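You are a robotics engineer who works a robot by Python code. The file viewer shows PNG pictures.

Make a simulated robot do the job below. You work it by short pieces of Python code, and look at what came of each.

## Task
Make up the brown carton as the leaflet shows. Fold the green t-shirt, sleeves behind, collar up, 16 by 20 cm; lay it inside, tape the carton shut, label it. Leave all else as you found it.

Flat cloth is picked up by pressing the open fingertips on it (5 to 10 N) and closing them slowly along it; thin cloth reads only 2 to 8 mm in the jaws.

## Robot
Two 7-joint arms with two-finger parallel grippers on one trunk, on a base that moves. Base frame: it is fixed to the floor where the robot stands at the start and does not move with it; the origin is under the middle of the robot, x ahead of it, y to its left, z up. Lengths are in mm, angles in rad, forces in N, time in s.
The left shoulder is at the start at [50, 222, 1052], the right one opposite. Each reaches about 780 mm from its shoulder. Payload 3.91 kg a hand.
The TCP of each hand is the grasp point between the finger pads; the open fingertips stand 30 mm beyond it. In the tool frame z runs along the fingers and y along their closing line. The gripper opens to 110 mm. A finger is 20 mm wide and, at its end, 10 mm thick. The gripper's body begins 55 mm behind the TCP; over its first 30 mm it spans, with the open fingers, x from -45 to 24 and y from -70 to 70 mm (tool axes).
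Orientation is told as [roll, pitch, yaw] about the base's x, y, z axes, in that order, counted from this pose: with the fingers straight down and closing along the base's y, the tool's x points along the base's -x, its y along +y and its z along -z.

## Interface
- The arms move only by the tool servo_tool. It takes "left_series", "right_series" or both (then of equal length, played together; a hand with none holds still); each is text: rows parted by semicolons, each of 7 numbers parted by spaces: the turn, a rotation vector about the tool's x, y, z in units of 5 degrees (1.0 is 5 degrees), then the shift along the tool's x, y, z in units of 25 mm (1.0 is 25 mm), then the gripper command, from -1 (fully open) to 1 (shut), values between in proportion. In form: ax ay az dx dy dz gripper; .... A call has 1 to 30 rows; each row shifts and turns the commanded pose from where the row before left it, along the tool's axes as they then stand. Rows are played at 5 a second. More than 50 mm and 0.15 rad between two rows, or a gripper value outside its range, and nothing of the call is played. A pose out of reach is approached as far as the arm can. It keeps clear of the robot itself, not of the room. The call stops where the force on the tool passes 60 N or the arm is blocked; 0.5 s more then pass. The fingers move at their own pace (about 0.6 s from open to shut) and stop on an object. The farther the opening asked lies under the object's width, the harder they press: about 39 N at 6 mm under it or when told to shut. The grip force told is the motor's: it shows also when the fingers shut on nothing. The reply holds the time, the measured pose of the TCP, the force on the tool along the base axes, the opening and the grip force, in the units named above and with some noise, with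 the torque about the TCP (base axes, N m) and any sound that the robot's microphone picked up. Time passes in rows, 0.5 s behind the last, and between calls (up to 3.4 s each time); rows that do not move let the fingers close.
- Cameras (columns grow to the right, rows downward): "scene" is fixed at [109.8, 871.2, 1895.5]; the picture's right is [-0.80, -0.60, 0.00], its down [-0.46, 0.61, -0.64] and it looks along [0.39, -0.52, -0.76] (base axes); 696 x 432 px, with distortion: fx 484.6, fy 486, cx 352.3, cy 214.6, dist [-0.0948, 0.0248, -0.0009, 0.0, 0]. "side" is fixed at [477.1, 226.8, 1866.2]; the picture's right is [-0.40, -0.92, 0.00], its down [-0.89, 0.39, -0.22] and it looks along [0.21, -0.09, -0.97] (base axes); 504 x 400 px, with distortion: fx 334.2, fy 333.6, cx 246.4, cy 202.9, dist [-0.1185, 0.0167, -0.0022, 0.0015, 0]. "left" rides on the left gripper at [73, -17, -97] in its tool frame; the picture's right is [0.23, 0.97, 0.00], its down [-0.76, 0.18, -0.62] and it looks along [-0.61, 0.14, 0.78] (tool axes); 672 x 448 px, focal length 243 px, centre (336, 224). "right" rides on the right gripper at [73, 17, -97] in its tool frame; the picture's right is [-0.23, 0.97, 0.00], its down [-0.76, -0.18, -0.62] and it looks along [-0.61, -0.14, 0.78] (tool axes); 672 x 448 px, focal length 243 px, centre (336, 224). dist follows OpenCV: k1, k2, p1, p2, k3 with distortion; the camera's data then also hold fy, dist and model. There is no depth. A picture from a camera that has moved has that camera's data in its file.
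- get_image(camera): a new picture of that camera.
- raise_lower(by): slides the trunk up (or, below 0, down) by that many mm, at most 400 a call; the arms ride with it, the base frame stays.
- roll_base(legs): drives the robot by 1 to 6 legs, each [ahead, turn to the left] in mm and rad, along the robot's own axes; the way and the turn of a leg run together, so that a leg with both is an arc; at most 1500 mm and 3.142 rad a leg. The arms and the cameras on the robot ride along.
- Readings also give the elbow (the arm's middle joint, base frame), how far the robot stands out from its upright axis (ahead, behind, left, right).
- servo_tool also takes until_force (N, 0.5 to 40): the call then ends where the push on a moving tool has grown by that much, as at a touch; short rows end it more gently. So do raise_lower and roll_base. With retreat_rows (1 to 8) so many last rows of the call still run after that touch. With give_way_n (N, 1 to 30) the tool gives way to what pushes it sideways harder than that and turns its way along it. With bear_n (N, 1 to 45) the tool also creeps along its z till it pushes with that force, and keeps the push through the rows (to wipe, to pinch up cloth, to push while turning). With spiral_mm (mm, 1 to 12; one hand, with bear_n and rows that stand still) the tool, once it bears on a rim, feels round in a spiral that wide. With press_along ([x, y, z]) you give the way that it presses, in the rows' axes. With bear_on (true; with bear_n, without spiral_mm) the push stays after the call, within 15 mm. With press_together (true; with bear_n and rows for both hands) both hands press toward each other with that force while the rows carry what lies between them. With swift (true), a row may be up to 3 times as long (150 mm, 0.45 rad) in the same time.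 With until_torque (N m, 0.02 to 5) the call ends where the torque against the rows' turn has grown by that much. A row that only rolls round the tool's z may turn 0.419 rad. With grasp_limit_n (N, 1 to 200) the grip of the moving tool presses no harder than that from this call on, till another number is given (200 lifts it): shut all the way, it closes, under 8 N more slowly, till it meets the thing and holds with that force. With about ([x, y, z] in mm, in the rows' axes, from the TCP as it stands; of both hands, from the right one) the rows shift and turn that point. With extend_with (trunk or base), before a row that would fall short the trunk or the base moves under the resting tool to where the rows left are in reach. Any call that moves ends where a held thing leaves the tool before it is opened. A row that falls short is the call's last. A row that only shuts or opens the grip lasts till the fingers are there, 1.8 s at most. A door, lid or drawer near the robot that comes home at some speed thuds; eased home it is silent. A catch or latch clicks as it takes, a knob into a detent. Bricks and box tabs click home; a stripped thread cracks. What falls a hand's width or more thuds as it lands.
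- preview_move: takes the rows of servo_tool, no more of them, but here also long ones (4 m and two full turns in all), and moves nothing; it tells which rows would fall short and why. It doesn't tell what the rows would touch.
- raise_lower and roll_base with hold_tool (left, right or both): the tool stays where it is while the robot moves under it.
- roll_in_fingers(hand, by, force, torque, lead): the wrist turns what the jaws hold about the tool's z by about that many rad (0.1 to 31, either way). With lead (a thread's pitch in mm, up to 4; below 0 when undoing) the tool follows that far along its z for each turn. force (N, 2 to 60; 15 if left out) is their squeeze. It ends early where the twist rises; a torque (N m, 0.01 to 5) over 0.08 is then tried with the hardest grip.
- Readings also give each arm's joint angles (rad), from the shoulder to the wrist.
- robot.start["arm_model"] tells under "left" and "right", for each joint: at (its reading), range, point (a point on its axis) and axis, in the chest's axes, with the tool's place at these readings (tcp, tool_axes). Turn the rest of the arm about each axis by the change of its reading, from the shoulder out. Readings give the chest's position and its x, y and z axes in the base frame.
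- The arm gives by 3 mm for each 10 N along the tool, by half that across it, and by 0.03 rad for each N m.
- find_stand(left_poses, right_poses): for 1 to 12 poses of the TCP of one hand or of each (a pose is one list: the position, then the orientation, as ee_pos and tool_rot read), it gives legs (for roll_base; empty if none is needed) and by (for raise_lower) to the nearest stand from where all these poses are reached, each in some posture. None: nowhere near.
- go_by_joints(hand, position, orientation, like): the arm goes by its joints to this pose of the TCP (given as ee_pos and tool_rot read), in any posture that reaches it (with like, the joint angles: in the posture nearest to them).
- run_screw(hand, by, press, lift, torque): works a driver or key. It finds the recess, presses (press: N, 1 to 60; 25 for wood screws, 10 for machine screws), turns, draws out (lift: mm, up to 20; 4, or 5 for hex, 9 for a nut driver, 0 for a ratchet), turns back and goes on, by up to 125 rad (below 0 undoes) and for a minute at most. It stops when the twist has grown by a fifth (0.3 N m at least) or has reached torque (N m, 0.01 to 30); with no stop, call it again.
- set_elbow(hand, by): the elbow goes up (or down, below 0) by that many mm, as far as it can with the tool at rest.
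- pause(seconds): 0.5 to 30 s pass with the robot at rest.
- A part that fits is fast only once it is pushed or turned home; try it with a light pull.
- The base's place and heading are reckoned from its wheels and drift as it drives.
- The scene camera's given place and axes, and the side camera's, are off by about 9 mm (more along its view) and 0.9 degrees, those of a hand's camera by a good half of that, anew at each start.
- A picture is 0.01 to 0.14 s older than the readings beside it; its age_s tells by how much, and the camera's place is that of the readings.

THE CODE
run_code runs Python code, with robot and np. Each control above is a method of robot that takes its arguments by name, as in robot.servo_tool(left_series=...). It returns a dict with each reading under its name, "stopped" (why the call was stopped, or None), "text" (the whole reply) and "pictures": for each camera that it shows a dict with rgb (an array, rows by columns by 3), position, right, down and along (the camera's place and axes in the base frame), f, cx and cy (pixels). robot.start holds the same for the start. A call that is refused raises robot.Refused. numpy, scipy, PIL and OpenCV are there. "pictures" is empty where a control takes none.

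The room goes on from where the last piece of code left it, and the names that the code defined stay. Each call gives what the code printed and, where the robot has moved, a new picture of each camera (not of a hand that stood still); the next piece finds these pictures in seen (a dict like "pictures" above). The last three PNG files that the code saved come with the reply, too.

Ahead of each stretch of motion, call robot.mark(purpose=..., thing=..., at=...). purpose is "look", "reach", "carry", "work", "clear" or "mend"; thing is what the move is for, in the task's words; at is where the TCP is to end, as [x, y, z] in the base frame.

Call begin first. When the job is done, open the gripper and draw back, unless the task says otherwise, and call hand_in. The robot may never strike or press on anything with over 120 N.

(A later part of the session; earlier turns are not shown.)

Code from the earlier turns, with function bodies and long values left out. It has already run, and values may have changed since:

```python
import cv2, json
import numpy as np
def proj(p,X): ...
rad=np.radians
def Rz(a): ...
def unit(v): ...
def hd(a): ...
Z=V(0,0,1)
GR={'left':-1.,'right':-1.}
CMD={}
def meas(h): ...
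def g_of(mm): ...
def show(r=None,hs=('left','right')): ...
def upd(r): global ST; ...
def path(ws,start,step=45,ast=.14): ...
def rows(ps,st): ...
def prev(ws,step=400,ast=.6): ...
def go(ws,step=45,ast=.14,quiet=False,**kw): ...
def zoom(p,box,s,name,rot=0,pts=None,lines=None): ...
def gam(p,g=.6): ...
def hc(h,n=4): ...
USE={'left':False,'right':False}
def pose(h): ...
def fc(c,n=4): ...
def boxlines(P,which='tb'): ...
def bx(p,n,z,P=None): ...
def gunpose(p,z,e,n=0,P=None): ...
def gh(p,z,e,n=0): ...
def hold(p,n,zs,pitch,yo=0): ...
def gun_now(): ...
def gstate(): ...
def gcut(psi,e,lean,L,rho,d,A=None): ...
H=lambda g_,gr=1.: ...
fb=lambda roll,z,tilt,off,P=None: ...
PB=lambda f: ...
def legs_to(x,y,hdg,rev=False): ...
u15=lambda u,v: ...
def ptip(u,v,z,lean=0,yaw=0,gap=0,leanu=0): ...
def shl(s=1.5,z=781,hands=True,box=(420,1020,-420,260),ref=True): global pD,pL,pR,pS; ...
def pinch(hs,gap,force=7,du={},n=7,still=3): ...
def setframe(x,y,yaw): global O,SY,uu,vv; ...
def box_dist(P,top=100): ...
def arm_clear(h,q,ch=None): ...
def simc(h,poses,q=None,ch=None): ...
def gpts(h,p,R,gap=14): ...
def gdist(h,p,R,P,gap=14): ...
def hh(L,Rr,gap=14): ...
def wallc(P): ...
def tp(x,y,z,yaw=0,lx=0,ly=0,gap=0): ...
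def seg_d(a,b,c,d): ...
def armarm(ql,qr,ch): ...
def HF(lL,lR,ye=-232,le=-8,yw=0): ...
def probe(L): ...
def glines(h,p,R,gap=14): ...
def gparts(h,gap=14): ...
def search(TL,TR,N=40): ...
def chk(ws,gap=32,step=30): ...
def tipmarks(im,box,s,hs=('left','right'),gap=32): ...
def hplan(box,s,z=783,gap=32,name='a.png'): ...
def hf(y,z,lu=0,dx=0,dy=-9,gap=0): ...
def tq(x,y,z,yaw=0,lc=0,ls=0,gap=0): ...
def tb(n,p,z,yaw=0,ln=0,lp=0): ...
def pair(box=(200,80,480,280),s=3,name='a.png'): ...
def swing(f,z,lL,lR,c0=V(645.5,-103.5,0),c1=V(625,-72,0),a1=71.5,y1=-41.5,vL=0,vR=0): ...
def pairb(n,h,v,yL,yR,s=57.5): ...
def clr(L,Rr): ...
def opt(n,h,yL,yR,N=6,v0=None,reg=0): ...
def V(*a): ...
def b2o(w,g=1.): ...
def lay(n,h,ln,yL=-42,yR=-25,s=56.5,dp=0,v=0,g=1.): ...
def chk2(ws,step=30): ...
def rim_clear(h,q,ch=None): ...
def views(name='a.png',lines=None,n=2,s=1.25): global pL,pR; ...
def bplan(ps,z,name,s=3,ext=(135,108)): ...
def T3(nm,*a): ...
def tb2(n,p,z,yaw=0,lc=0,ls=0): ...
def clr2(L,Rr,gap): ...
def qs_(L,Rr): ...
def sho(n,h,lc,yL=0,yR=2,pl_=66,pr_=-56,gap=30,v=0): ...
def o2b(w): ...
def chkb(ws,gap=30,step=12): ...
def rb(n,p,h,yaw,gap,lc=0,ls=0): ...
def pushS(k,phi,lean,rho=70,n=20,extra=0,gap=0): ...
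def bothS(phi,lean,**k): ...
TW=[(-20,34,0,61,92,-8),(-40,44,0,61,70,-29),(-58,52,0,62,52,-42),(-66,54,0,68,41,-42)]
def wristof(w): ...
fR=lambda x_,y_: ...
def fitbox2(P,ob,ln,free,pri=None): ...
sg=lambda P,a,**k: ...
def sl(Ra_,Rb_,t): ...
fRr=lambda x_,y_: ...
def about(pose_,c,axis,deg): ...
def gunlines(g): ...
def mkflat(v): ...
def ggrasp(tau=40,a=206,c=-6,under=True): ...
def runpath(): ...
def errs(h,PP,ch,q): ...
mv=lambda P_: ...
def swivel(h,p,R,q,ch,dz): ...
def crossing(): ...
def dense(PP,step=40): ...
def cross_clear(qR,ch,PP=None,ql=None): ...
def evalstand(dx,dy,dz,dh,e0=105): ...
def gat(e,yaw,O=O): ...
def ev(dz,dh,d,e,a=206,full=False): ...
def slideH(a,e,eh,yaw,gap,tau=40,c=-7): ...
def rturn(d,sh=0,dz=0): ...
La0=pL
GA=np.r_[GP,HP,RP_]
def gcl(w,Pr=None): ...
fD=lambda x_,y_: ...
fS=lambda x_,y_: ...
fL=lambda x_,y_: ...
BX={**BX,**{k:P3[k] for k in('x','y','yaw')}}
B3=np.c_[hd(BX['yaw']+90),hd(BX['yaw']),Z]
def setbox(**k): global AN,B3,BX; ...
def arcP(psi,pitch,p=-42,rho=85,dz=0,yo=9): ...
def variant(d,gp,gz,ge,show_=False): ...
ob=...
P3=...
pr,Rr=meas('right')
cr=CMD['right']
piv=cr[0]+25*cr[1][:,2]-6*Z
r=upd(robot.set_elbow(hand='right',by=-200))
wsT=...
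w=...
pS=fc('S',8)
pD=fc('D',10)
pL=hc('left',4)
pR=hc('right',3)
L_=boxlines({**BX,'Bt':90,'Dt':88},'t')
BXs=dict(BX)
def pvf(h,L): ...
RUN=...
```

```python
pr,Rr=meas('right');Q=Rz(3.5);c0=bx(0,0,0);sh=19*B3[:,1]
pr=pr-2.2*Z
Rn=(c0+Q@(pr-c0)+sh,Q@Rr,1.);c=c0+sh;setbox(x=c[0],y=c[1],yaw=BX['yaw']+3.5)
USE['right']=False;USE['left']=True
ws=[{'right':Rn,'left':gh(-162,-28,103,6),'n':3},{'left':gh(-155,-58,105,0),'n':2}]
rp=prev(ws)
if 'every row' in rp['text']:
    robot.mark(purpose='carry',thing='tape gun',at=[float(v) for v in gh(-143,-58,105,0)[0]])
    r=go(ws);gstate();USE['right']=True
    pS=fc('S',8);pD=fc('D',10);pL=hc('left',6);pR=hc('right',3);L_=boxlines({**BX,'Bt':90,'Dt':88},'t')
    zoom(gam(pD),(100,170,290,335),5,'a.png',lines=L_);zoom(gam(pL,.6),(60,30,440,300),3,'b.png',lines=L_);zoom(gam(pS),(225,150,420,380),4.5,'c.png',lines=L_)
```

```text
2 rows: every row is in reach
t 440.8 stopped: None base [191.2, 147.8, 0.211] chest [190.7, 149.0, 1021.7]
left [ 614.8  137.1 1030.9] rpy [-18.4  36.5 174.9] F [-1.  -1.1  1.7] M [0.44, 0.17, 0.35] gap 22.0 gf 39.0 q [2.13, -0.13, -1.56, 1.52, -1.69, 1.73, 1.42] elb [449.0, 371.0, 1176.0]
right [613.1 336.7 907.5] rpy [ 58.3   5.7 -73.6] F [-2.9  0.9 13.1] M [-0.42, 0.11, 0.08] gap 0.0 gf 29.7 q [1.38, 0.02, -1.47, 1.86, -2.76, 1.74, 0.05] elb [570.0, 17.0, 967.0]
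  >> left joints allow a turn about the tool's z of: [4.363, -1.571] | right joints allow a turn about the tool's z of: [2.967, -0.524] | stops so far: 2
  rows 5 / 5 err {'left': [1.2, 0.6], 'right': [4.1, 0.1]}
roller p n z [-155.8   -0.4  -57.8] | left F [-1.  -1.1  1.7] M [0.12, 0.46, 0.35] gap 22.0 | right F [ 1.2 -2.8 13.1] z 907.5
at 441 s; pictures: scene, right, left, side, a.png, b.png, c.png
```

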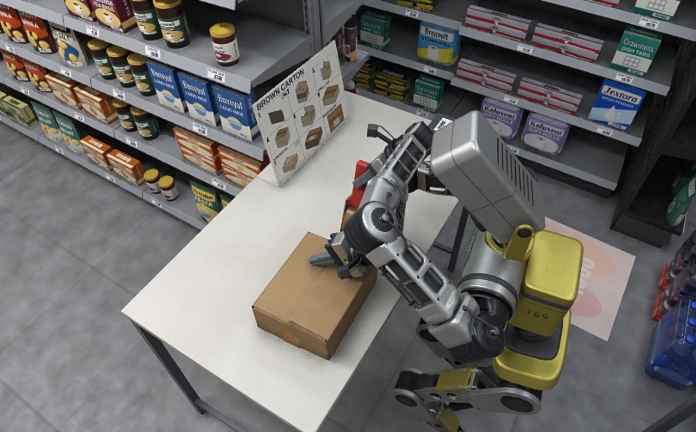

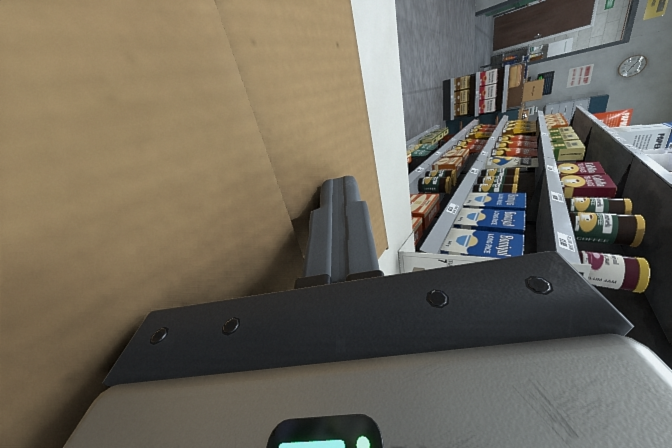

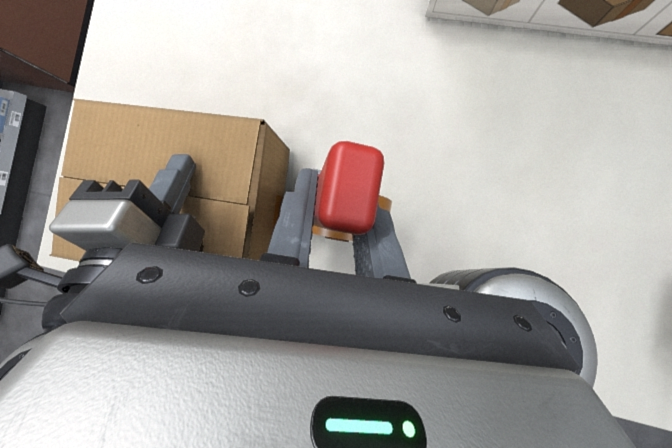

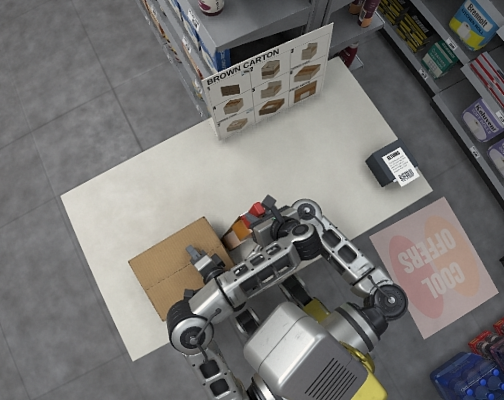

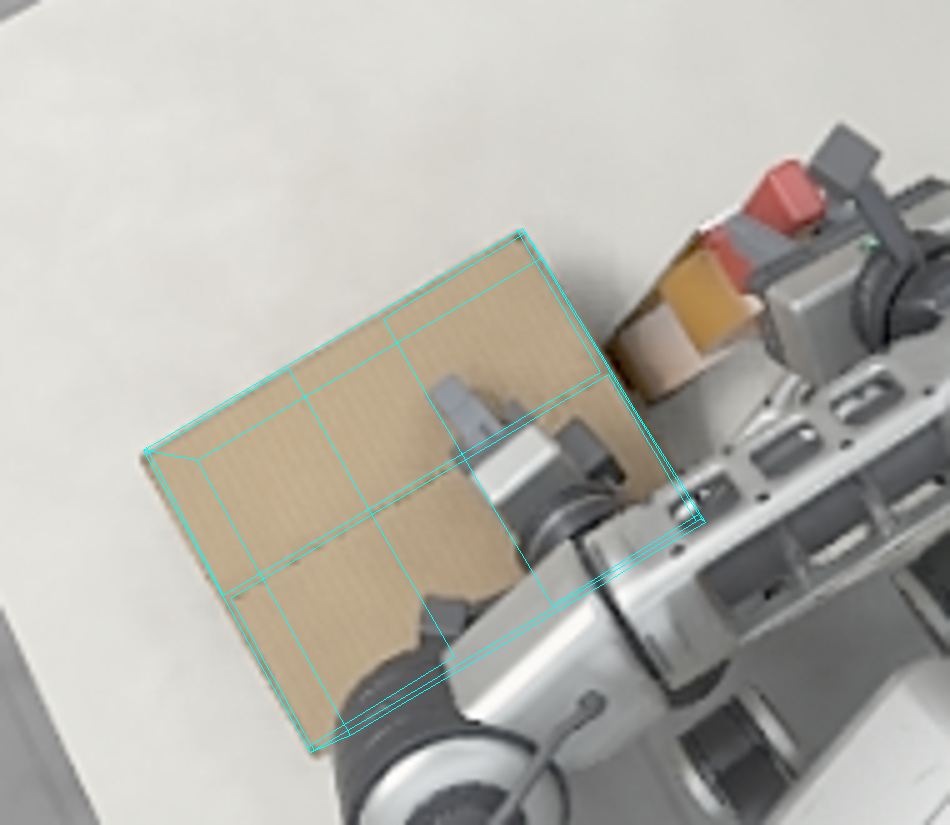

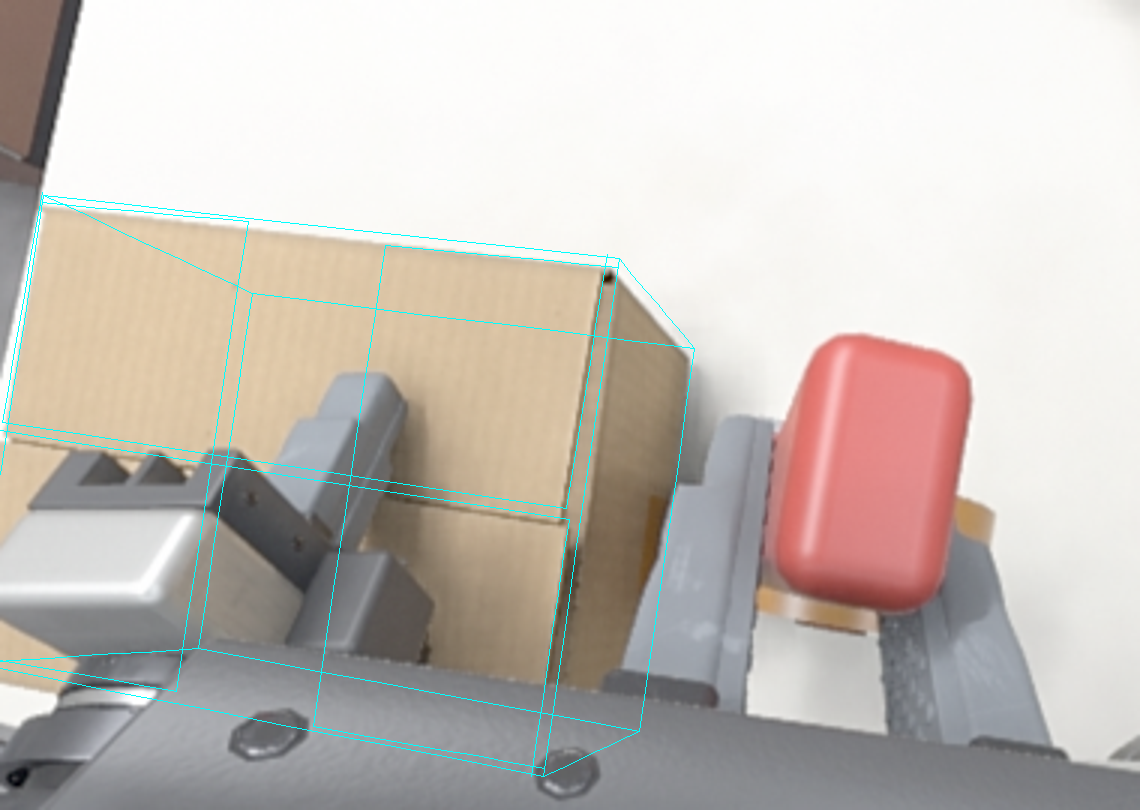

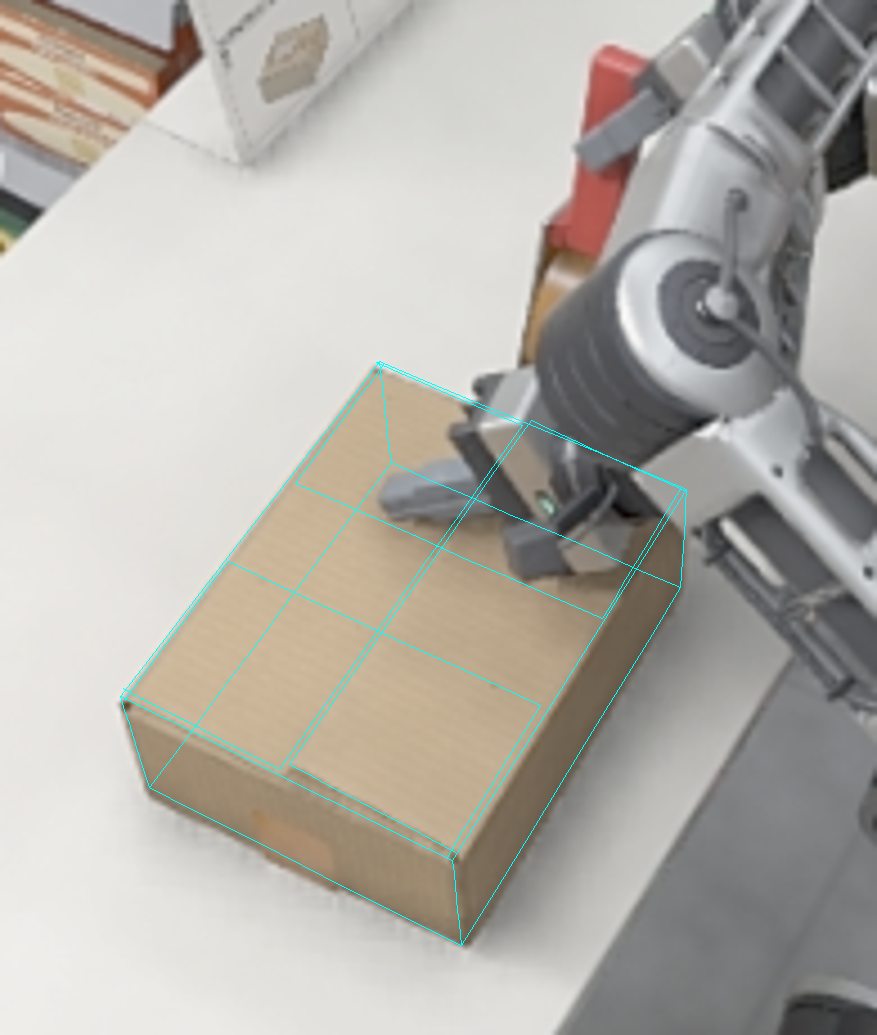

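```python
print(GR,CMD['left'][2],CMD['right'][2]); print(r['text'])
def handle_fit(p,ref=None):
    im=p['rgb'].astype(int);m=((im[...,0]-im[...,1]>45)&(im[...,0]-im[...,2]>45)&(abs(im[...,1]-im[...,2])<22));m[:, :300]=0;m[:, 500:]=0;m[265:]=0
    n_,lab,st,_=cv2.connectedComponentsWithStats(m.astype(np.uint8));k=1+st[1:,4].argmax();return st[k]
print('before',handle_fit(La0),'now',handle_fit(pL))
from itertools import product
def silh(p,g_):
    P=np.array([g_[0]+g_[1]@V(292-4+4*u[0],34.4+sb*(7+4*u[1]),.5+sc*(12.5+4*u[2])) for sb in(-1,1) for sc in(-1,1) for u in [unit(V(*v)) for v in product((0.01,.5,1),repeat=3)]]);uv=proj(p,P);return uv.min(0).round(),uv.max(0).round()
pl,Rl=meas('left')
for a_ in(222,235,245,250,255,260):
    G_=ggrasp(52,a_,-9);print(a_,silh(pL,(pl-Rl@G_[1].T@G_[0],Rl@G_[1].T)))
```

```text
{'left': 1.0, 'right': 1.0} 1.0 1.0
time: 440.8
left_ee_pos: [614.8, 137.1, 1030.9]
left_tool_rot: [-0.321, 0.637, 3.053]
left_force: [-1.0, -1.1, 1.7]
left_moment: [0.44, 0.17, 0.35]
left_finger_gap: 22.0
left_finger_force: 39.0
left_joint angles: [2.128, -0.133, -1.564, 1.525, -1.693, 1.726, 1.417]
left_elbow: [449.0, 371.0, 1176.0]
right_ee_pos: [613.1, 336.7, 907.5]
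right_tool_rot: [1.017, 0.1, -1.285]
right_force: [-2.9, 0.9, 13.1]
right_moment: [-0.42, 0.11, 0.08]
right_finger_gap: 0.0
right_finger_force: 29.7
right_joint angles: [1.381, 0.019, -1.47, 1.861, -2.759, 1.742, 0.049]
right_elbow: [570.0, 17.0, 967.0]
left joints allow a turn about the tool's z of: [4.363, -1.571]
right joints allow a turn about the tool's z of: [2.967, -0.524]
trunk travel left (down, up): [-263.0, 219.0]
robot x, y, heading: [191.2, 147.8, 0.211]
stands out: [480.0, 290.0, 290.0, 290.0]
chest position: [190.7, 149.0, 1021.7]
chest axes: [[0.9782, 0.2078, 0.0013], [-0.2078, 0.9782, 0.0002], [-0.0012, -0.0004, 1.0]]
stops so far: 2
before [  314   102   119   150 13741] now [ 315  141   69   92 5046]
222 (array([320.,  99.]), array([429., 251.]))
235 (array([316., 123.]), array([405., 246.]))
245 (array([314., 135.]), array([392., 243.]))
250 (array([314., 140.]), array([387., 241.]))
255 (array([313., 145.]), array([382., 240.]))
260 (array([312., 149.]), array([378., 239.]))
at 441 s; pictures: none, as the robot has not moved
```

```python
ob=[(pL,'BCu',fL(614,270)),(pL,'BCl',fL(689,358)),(pL,'ABu',fL(40,208)),(pL,'Bt1',fL(562,521)),(pL,'Dt0',fL(563,527)),(pL,'Bt0',fL(10,437)),
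    (pD,'BCu',fD(521,232)),(pD,'ABu',fD(140,456)),(pS,'BCu',fS(381,369)),(pS,'ABu',fS(121,705)),(pS,'DAl',fS(465,947))]
P3=fitbox2({**BX,'Dt':87},ob,[],['x','y','yaw','th'],dict(th=2));setbox(**{k:P3[k] for k in('x','y','yaw')},Dt=87)
GG=ggrasp(52,252.5,-11);g=gun_now();print('roller',((g[0]-bx(0,0,0))@B3).round(1),g[0])
O=V(g[0][0],g[0][1],791.5);yw=BX['yaw']
def gat(e,yaw,O_=None):
    pv=hd(yaw+90);return (O if O_ is None else O_,np.c_[pv*np.cos(rad(e))+Z*np.sin(rad(e)),-pv*np.sin(rad(e))+Z*np.cos(rad(e)),hd(yaw)])
cl=CMD['left']
for af,ef in((208,102),(214,103),(221,104)):
    wf=slideH(af,ef,ef,yw,32,52,-9);wc=(wf[0]+4*gat(ef,yw)[1][:,1],wf[1],1.)
    ws=[{'left':(cl[0],cl[1],g_of(32)),'n':2,'gnow':1},{'left':slideH(236,104,104,yw,32,52,-10),'n':2},{'left':wf,'n':2},{'left':wc,'n':4,'gnow':1}]
    t=pvf('left',[w['left'] for w in ws]);print(af,t)
    if 'every row' in t: break
if 'every row' in t:
    robot.mark(purpose='mend',thing='tape gun, slid in the jaws',at=[float(v) for v in wc[0]])
    r=go(ws);GG=ggrasp(52,af,-9);gstate()
    pL=hc('left',6);pD=fc('D',8);print(handle_fit(pL));pl,Rl=meas('left')
    for a_ in(af-4,af,af+4):
        G_=ggrasp(52,a_,-9);print(a_,silh(pL,(pl-Rl@G_[1].T@G_[0],Rl@G_[1].T)))
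    L_=gunlines(gun_now())+boxlines(BX,'')
    zoom(gam(pD),(170,180,290,290),7,'a.png',lines=L_);zoom(gam(pL,.6),(60,30,480,300),2.5,'b.png',lines=L_)
```

```text
{'x': 591.5, 'y': 382.0, 'yaw': 6.9, 'th': 91.0}
res [-0.1 -0.4  0.6 -0.8 -0.4 -0.3  0.  -0.7 -0.   0.8 -3.9 -0.8  0.5  0.6  1.1  0.6  0.7 -0.8  1.4 -0.6  1.1  0.6]
roller [-148.8    5.8  -87.3] [615.1 235.  795.4]
208 4 rows: left hand would fall short: row 3 (row 3: the arm would meet the other arm; short by 11.0 mm and 0.017 rad; the last pose is in reach with the trunk moved by -50.0 mm; with extend_with the robot looks for a place from which the rows are in reach)
214 4 rows: left hand would fall short: row 3 (row 3: the arm would meet the other arm; short by 5.0 mm and 0.0 rad; the last pose is in reach with the trunk moved by -50.0 mm; with extend_with the robot looks for a place from which the rows are in reach)
221 4 rows: every row is in reach
t 443.9 stopped: None base [191.2, 147.8, 0.211] chest [190.6, 149.0, 1021.6]
left [615.5 149.  999.6] rpy [-17.6  36.6 175.9] F [-0.6 -1.2  4.1] M [0.41, 0.48, 0.28] gap 22.0 gf 39.5 q [2.08, -0.09, -1.61, 1.61, -1.73, 1.69, 1.49] elb [456.0, 384.0, 1164.0]
  >> left joints allow a turn about the tool's z of: [0.0, 0.0] | stops so far: 2
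  rows 10 / 10 err {'left': [2.0, 0.3]}
roller p n z [-147.3    5.1  -89.2] | left F [-1.1 -0.7  4.1] M [0.43, 0.46, 0.28] gap 22.0 | right F [ 1.5 -2.8 12.6] z 907.5
[  315    92   120   150 13629]
217 (array([322.,  88.]), array([442., 255.]))
221 (array([321.,  98.]), array([432., 252.]))
225 (array([320., 106.]), array([423., 250.]))
at 444 s; pictures: scene, left, side, a.png, b.png
```

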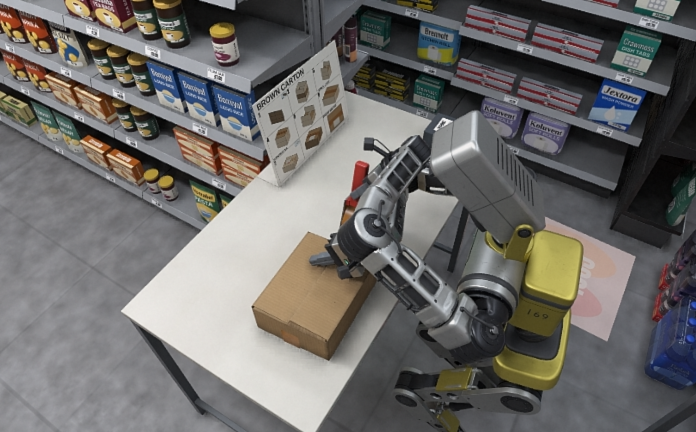

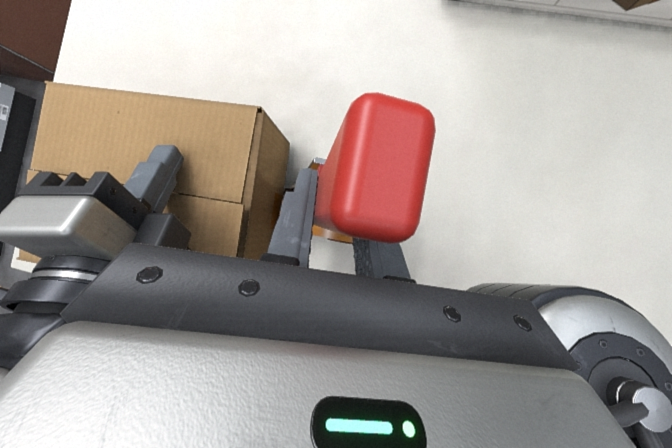

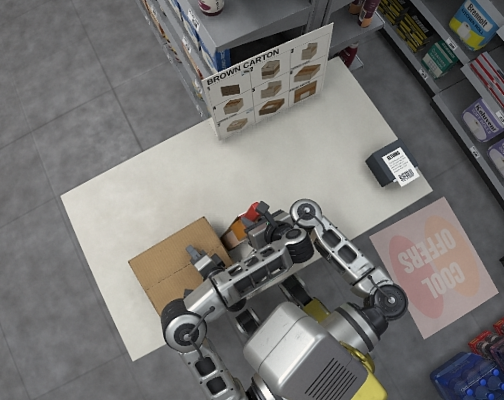

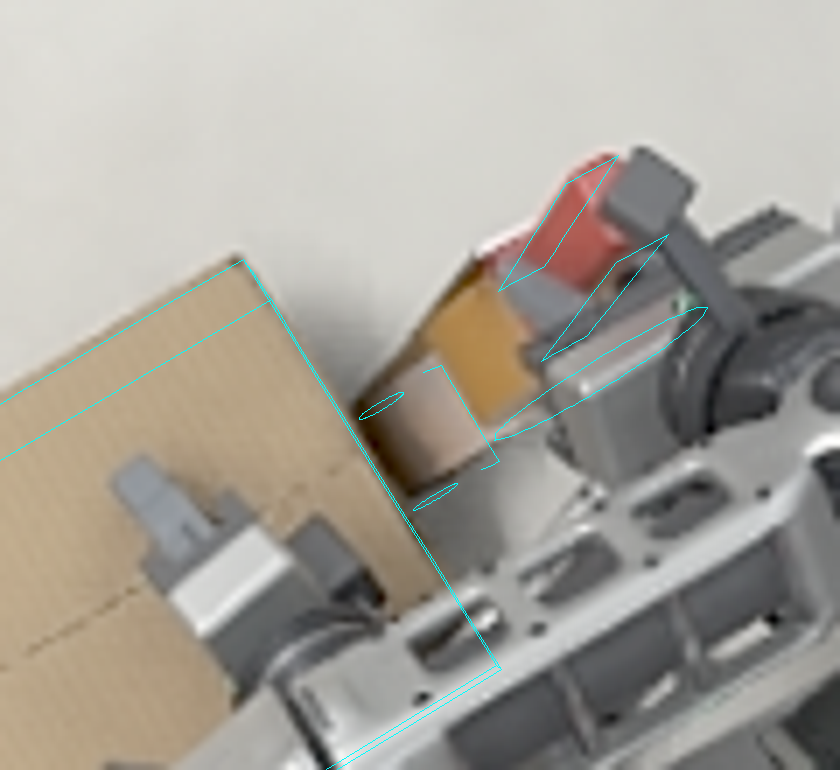

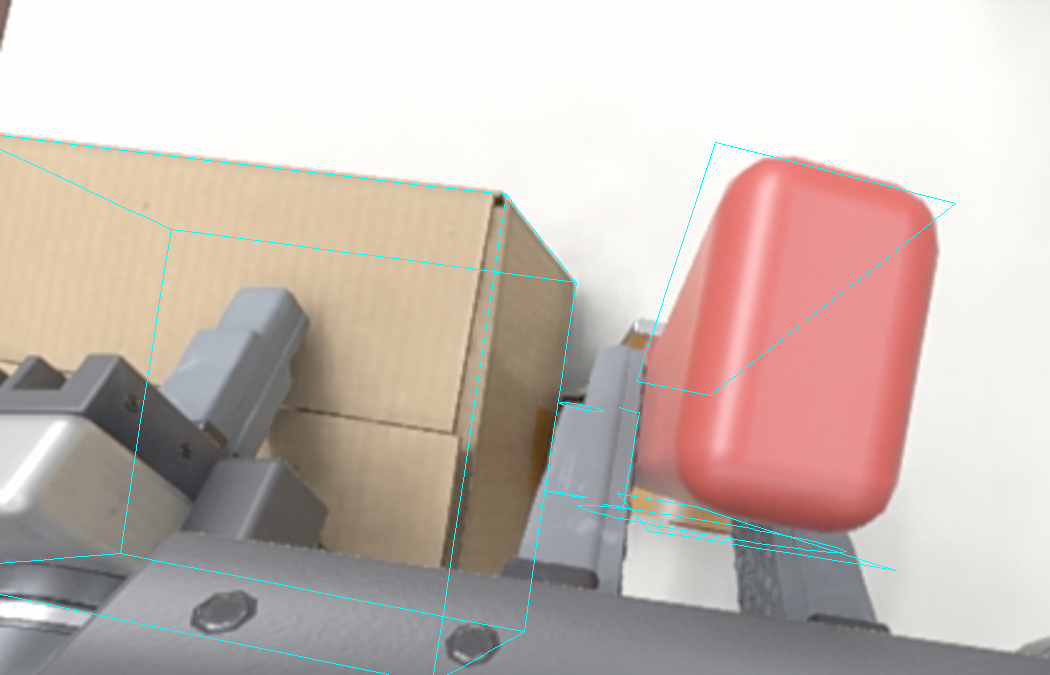

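```python
GG=ggrasp(52,222,-11.5);La0=pL;USE['left']=False
robot.mark(purpose='work',thing='tape up the right end wall',at=[float(v) for v in gh(-133,-16,104,0)[0]])
r=go([{'left':gh(-149,-78,104,5)},{'left':gh(-147,-60,104,0.5),'n':2},{'left':gh(-132.5,-57,104,0),'n':4},{'left':(None,),'n':2}],quiet=True);gstate();print(r['text'][-60:]);USE['left']=True
pL=hc('left',2);print(handle_fit(pL))
if abs(handle_fit(pL)[2]-120)<6:
    r=go([{'left':gh(-132.5,-14,104,0),'n':5},{'left':(None,),'n':2}],quiet=True);gstate();print(r['text'][-60:])
pL=hc('left',6);pD=fc('D',8);print(handle_fit(pL));L_=gunlines(gun_now())[:2]+boxlines(BX,'')
zoom(gam(pD),(170,180,290,290),7,'a.png',lines=L_);zoom(gam(pL,.6),(60,30,480,300),2.5,'b.png',lines=L_)
```

```text
roller p n z [-143.     0.8  -60.7] | left F [-5.7 -0.1 -2.6] M [0.03, -0.61, 0.29] gap 21.7 | right F [ 1.5 -3.  12.4] z 907.5
7, 0.9782, 0.0004], [-0.0009, -0.0006, 1.0]]
stops so far: 2
[  315    92   118   150 13504]
roller p n z [-143.     0.1  -18.8] | left F [-6.2 -0.4 -4.8] M [0.03, -0.58, 0.19] gap 21.7 | right F [ 1.7 -2.9 12.4] z 907.5
7, 0.9782, 0.0005], [-0.0009, -0.0007, 1.0]]
stops so far: 2
[  315    92   118   150 13507]
at 447 s; pictures: scene, left, side, a.png, b.png
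```

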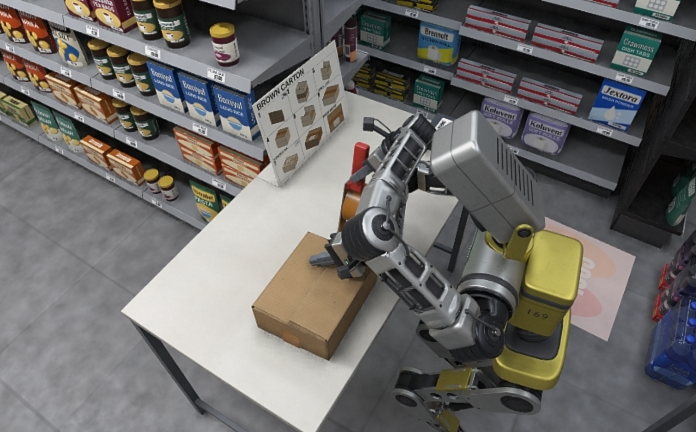

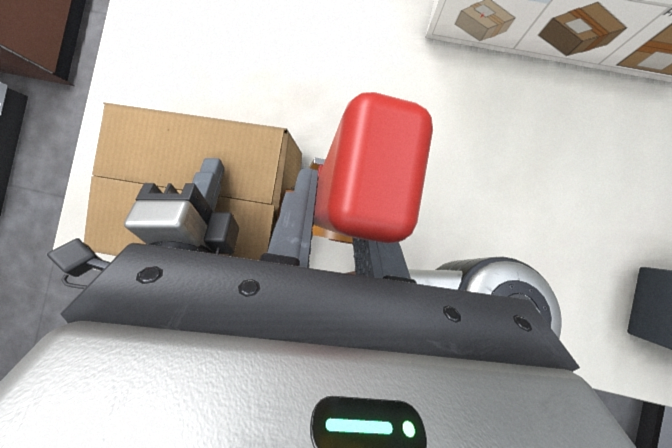

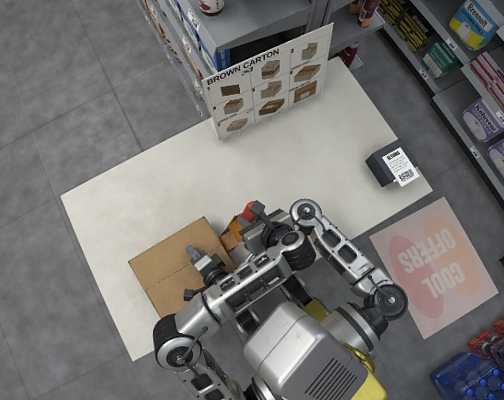

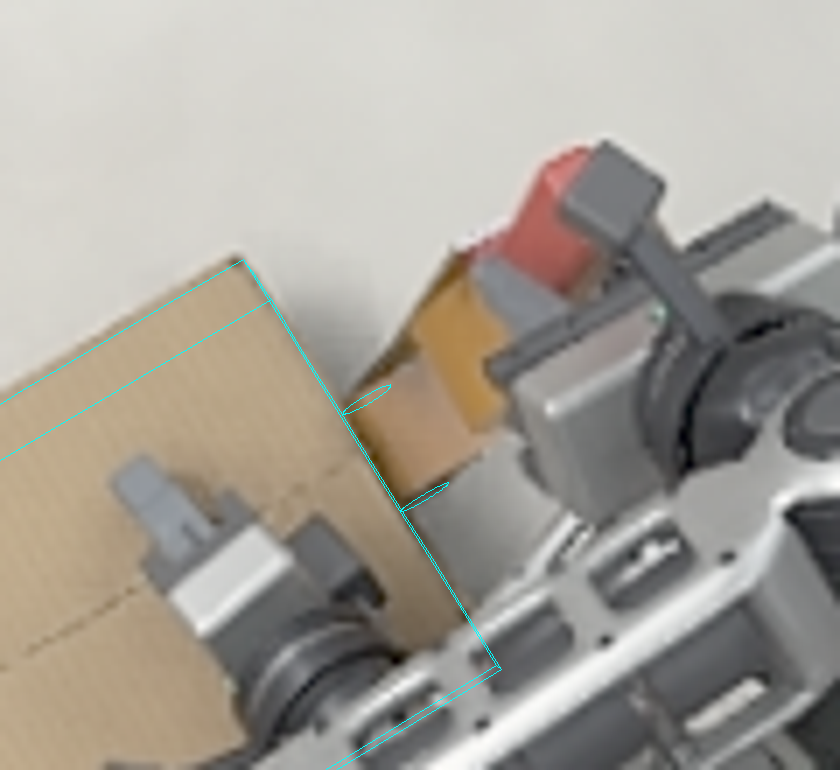

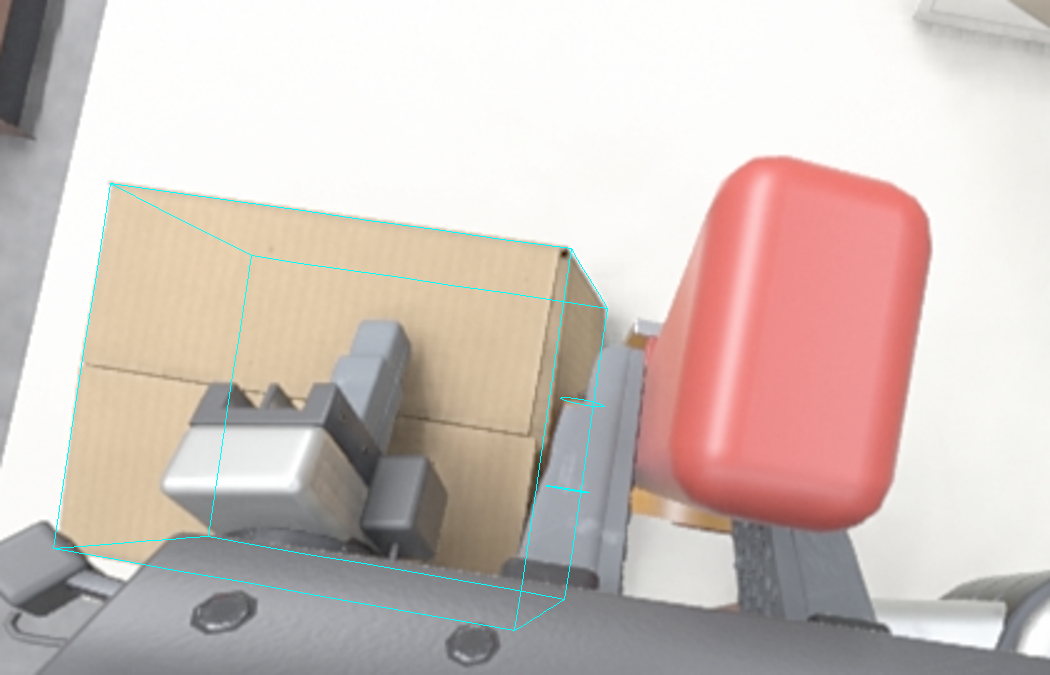

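```python
robot.mark(purpose='work',thing='tape over the top edge of the carton',at=[float(v) for v in gh(-114,13,90)[0]])
r=go([{'left':gh(*w),'step':10} for w in [(-133,-1,104),(-137.5,7,103),(-136,13.5,100),(-131,18,97),(-125,17,94),(-119,14,92),(-114,13,90)]]+[{'left':(None,),'n':2}]);gstate()
pL=hc('left',6);pD=fc('D',12);pS=fc('S',8);pR=hc('right',3);print(handle_fit(pL));L_=gunlines(gun_now())[:2]+boxlines(BX,'')
zoom(gam(pD),(170,180,290,290),7,'a.png');zoom(gam(pL,.6),(160,60,480,300),3.2,'b.png');zoom(gam(pS),(270,160,400,300),6,'c.png',lines=L_)
```

```text
t 450.4 stopped: None base [191.2, 147.8, 0.211] chest [190.6, 148.9, 1021.9]
left [ 596.9  234.3 1119.7] rpy [   0.8   38.1 -172.8] F [-0.3 -4.3  6.9] M [0.37, 0.07, 0.45] gap 21.7 gf 39.0 q [2.2, 0.3, -1.4, 1.74, -1.57, 1.67, 1.37] elb [408.0, 492.0, 1195.0]
  >> left joints allow a turn about the tool's z of: [4.363, -1.571] | heard: rip | stops so far: 2
  rows 15 / 15 err {'left': [2.4, 0.7]}
roller p n z [-115.4   -0.3   14.7] | left F [-4.2 -0.8  6.9] M [0.03, 0.38, 0.45] gap 21.7 | right F [ 1.8 -3.3  9.8] z 906.6
[  317    92   116   149 13369]
at 450 s; pictures: scene, left, side, a.png, b.png, c.png
```

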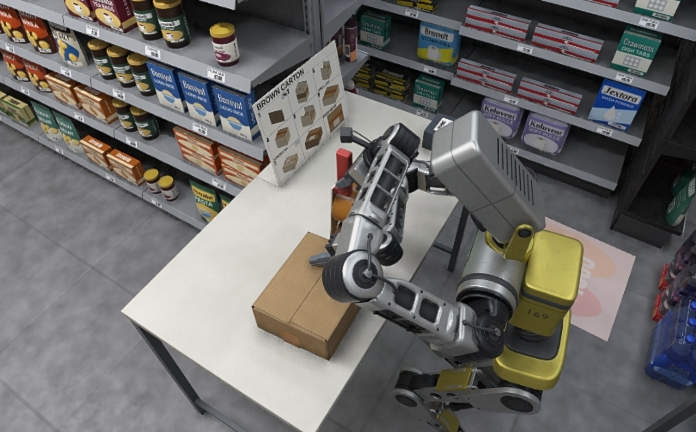

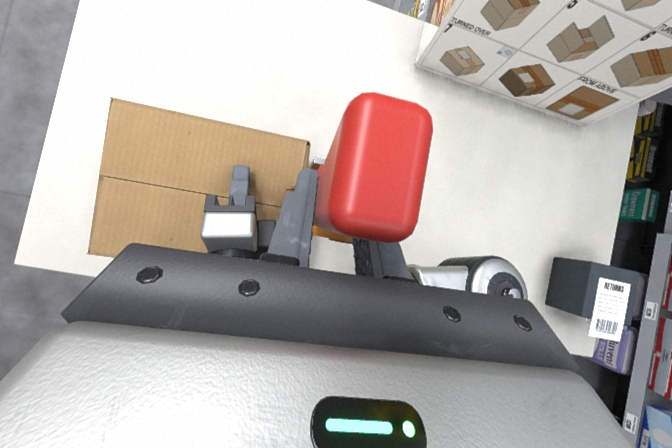

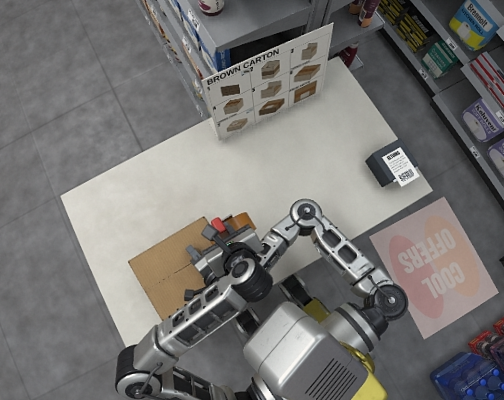

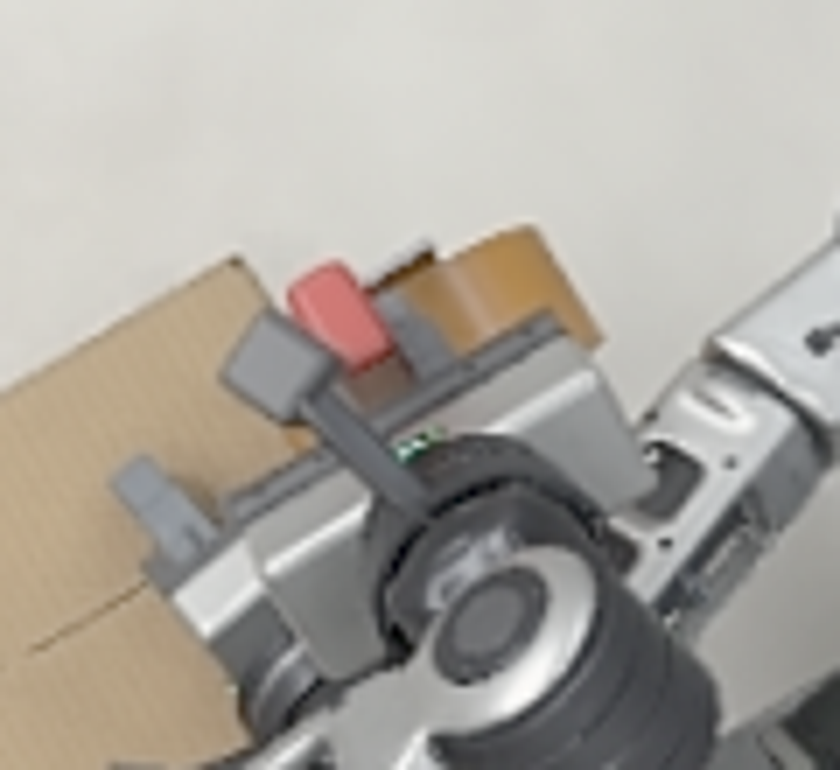

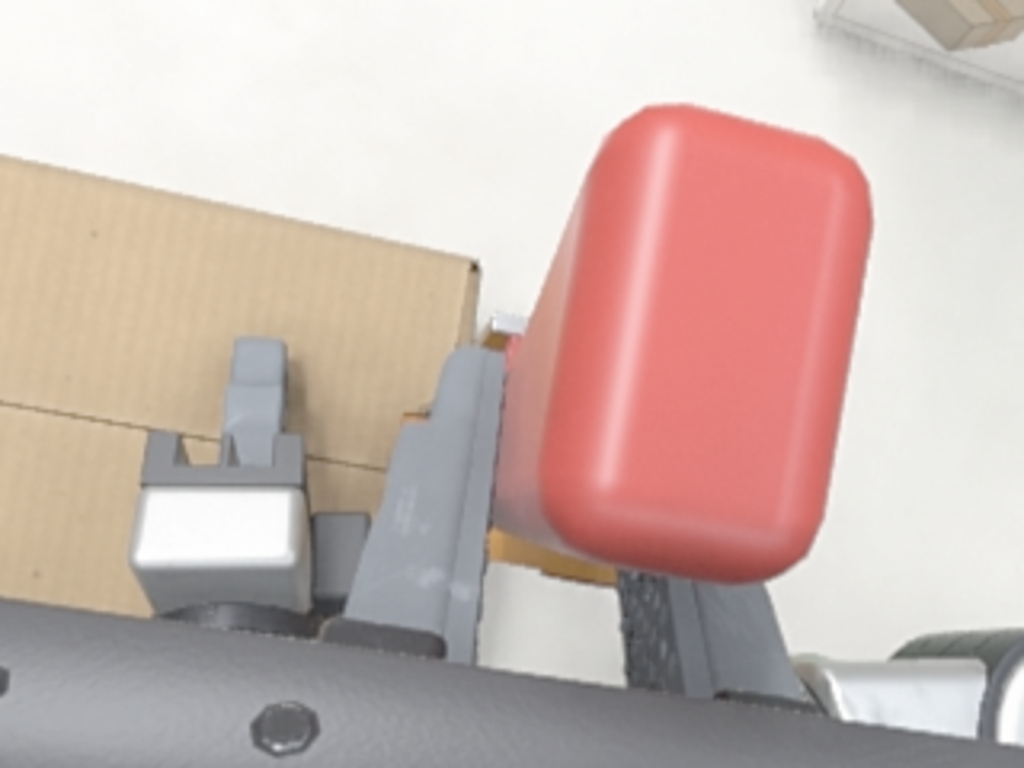

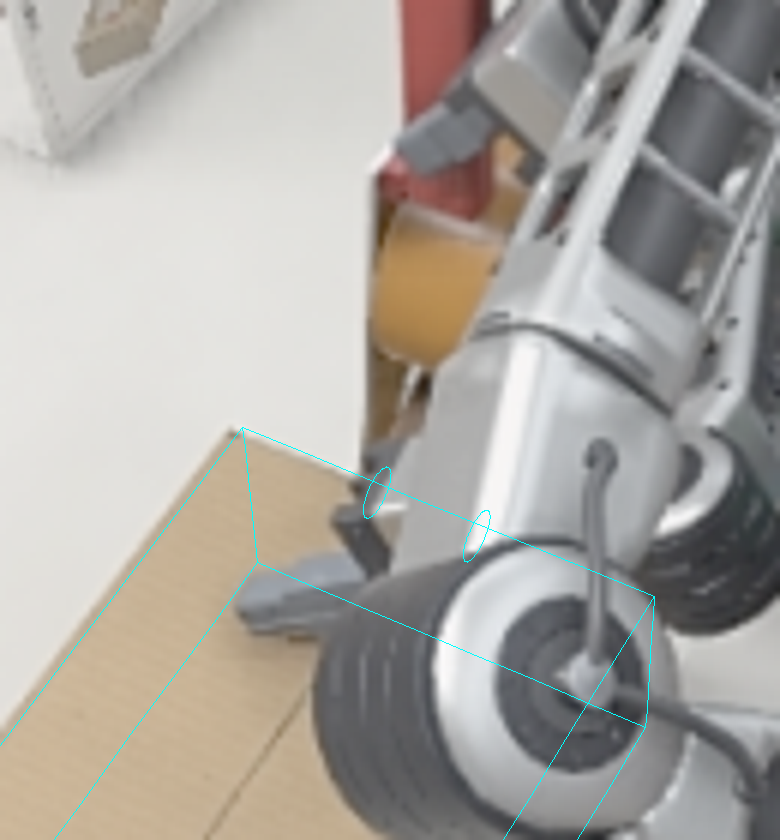

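```python
USE['right']=False;pr,Rr=meas('right')
a=hold(-40,-56,17,36,12);b=hold(-40,-56,1.0,36,12)
wsR=[{'right':(pr+14*Z,Rr,1.),'n':2},{'right':a,'n':3},{'right':b,'n':2}]
RUNT=[(-95,13,86),(-40,13,76),(40,13,66),(108,13,55)]
print([round(gdist('right',*b[:2],GA@gunpose(*w)[1].T+gunpose(*w)[0],0)) for w in RUNT+[(-60,13,80),(-20,13,73),(0,13,70)]],[round(hh(gh(*w),b,10)) for w in RUNT])
rp=prev(wsR+[{'left':gh(*w)} for w in RUNT])
if 'every row' in rp['text']:
    robot.mark(purpose='work',thing='steady the carton for taping',at=[float(v) for v in b[0]])
    r=go(wsR);gstate();USE['right']=True
    pL=hc('left',4);pS=fc('S',6);pR=hc('right',3);print(handle_fit(pL));L_=gunlines(gun_now())[:2]+boxlines({**BX,'Dt':90},'t')
    zoom(gam(pL,.6),(60,60,480,300),2.6,'b.png',lines=L_);zoom(gam(pS),(240,200,400,370),5,'c.png',lines=L_)
```

```text
[37, 15, 55, 116, 15, 18, 26] [134, 135, 157, 219]
7 rows: every row is in reach
t 452.2 stopped: None base [191.2, 147.8, 0.211] chest [190.7, 148.8, 1020.6]
right [528.9 327.4 907.2] rpy [ 55.3   6.9 -73.5] F [-0.4  1.1 11.2] M [-0.16, -0.69, -0.1] gap 0.0 gf 29.7 q [1.72, -0.09, -1.68, 2.03, -2.39, 1.77, 0.51] elb [562.0, 49.0, 1063.0]
  >> right joints allow a turn about the tool's z of: [2.793, -3.84] | stops so far: 2
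  rows 7 / 7 err {'right': [3.0, 0.7]}
roller p n z [-114.3   -0.3   14.6] | left F [-3.1 -1.5  7.6] M [0.01, 0.52, 0.35] gap 21.7 | right F [ 1.1 -0.3 11.2] z 907.2
[  316    92   117   149 13411]
at 452 s; pictures: scene, right, side, b.png, c.png
```

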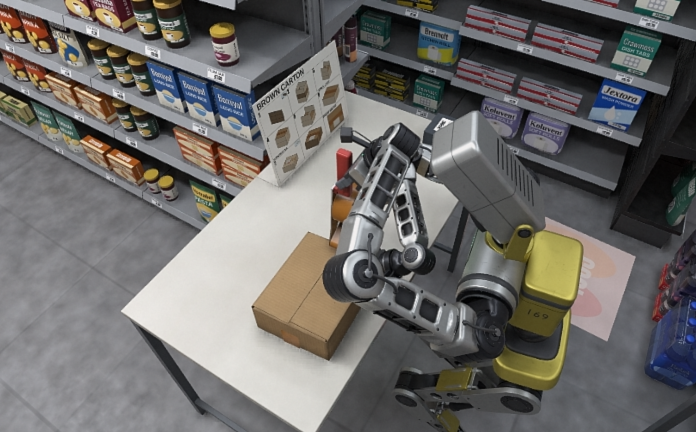

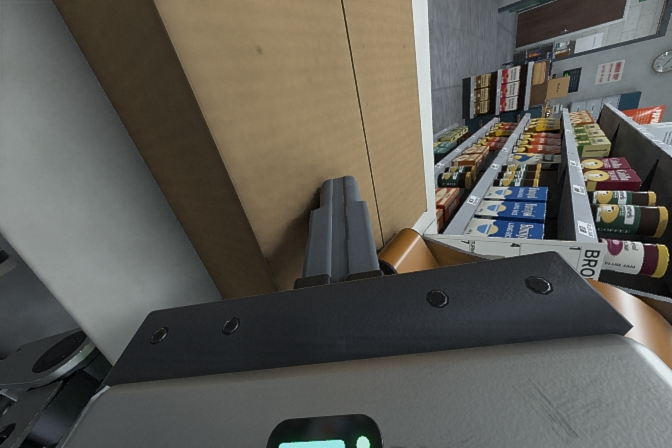

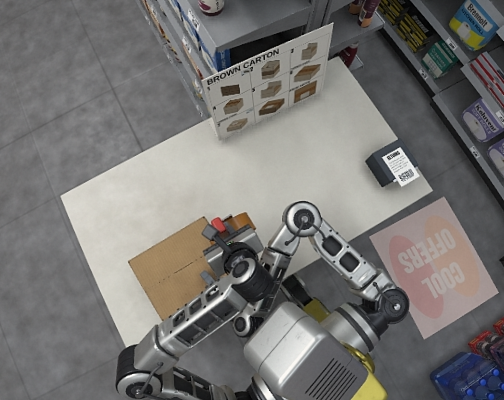

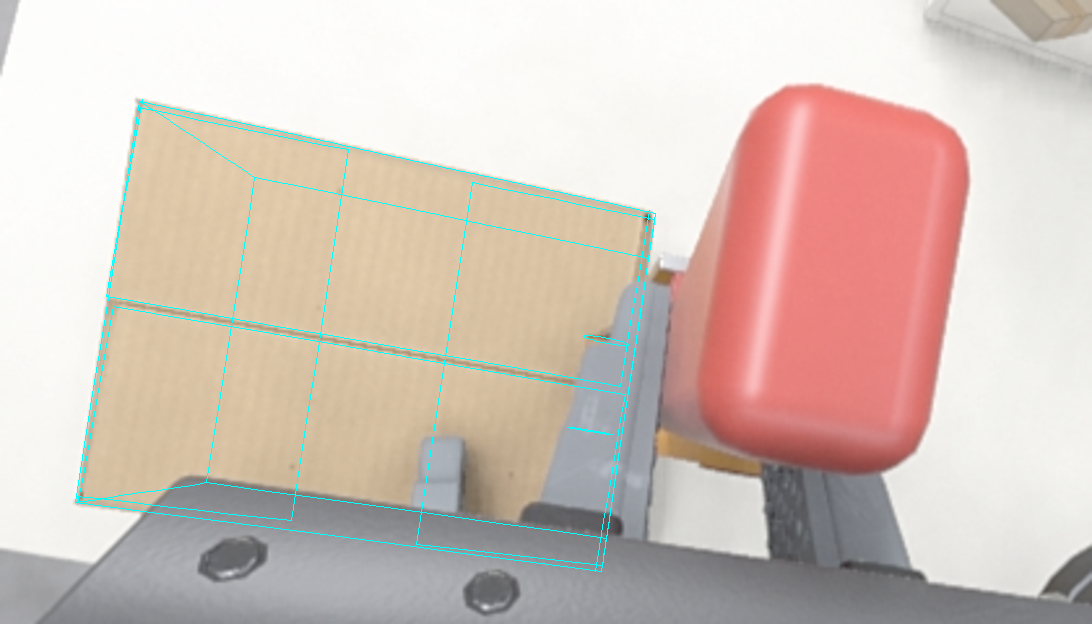

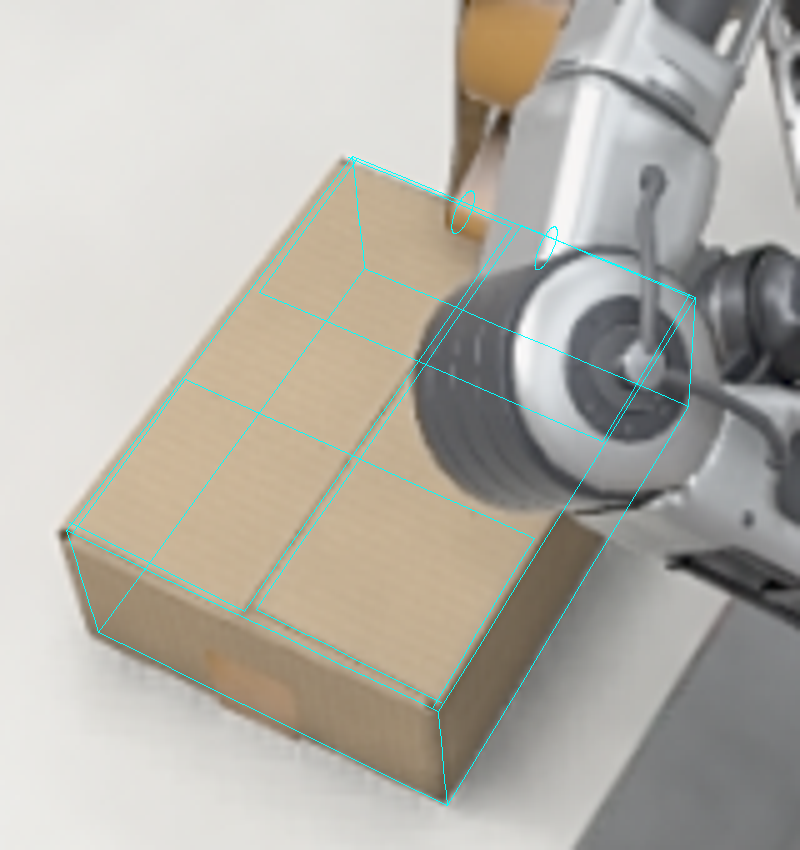

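```python
RUNT=[(-95,12.8,86),(-40,12.2,76),(40,11.3,68),(112,10.3,60)]
rp=prev([{'left':gh(*w)} for w in RUNT])
if 'every row' in rp['text']:
    robot.mark(purpose='work',thing='tape along the top seam',at=[float(v) for v in gh(*RUNT[-1])[0]])
    r=go([{'left':gh(*w),'step':24} for w in RUNT]+[{'left':(None,),'n':1}]);gstate()
    pL=hc('left',4);pS=fc('S',8);pD=fc('D',10);pR=hc('right',3);print(handle_fit(pL));L_=gunlines(gun_now())[:2]+boxlines({**BX,'Dt':90},'')
    zoom(gam(pD),(100,190,270,340),5.5,'a.png',lines=L_);zoom(gam(pS),(220,190,400,380),4.8,'c.png',lines=L_)
```

```text
4 rows: every row is in reach
t 455.8 stopped: None base [191.2, 147.8, 0.211] chest [190.6, 148.6, 1021.6]
left [ 556.1  572.1 1101. ] rpy [  39.4   31.5 -150.2] F [ 0.5 -3.2  6.4] M [-1.05, 0.01, 0.33] gap 22.0 gf 39.0 q [1.83, 1.37, -1.16, 1.74, -1.18, 1.38, 0.6] elb [205.0, 674.0, 1049.0]
  >> left joints allow a turn about the tool's z of: [3.491, -2.443] | heard: rip, rip, rip | stops so far: 2
  rows 17 / 17 err {'left': [1.7, 2.8]}
roller p n z [101.7   0.3  13.1] | left F [-3.2  0.1  6.4] M [0.14, -1.04, 0.33] gap 22.0 | right F [ 1.5  0.6 12.4] z 907.0
[  330    91   103   149 12194]
at 456 s; pictures: scene, left, side, a.png, c.png
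```

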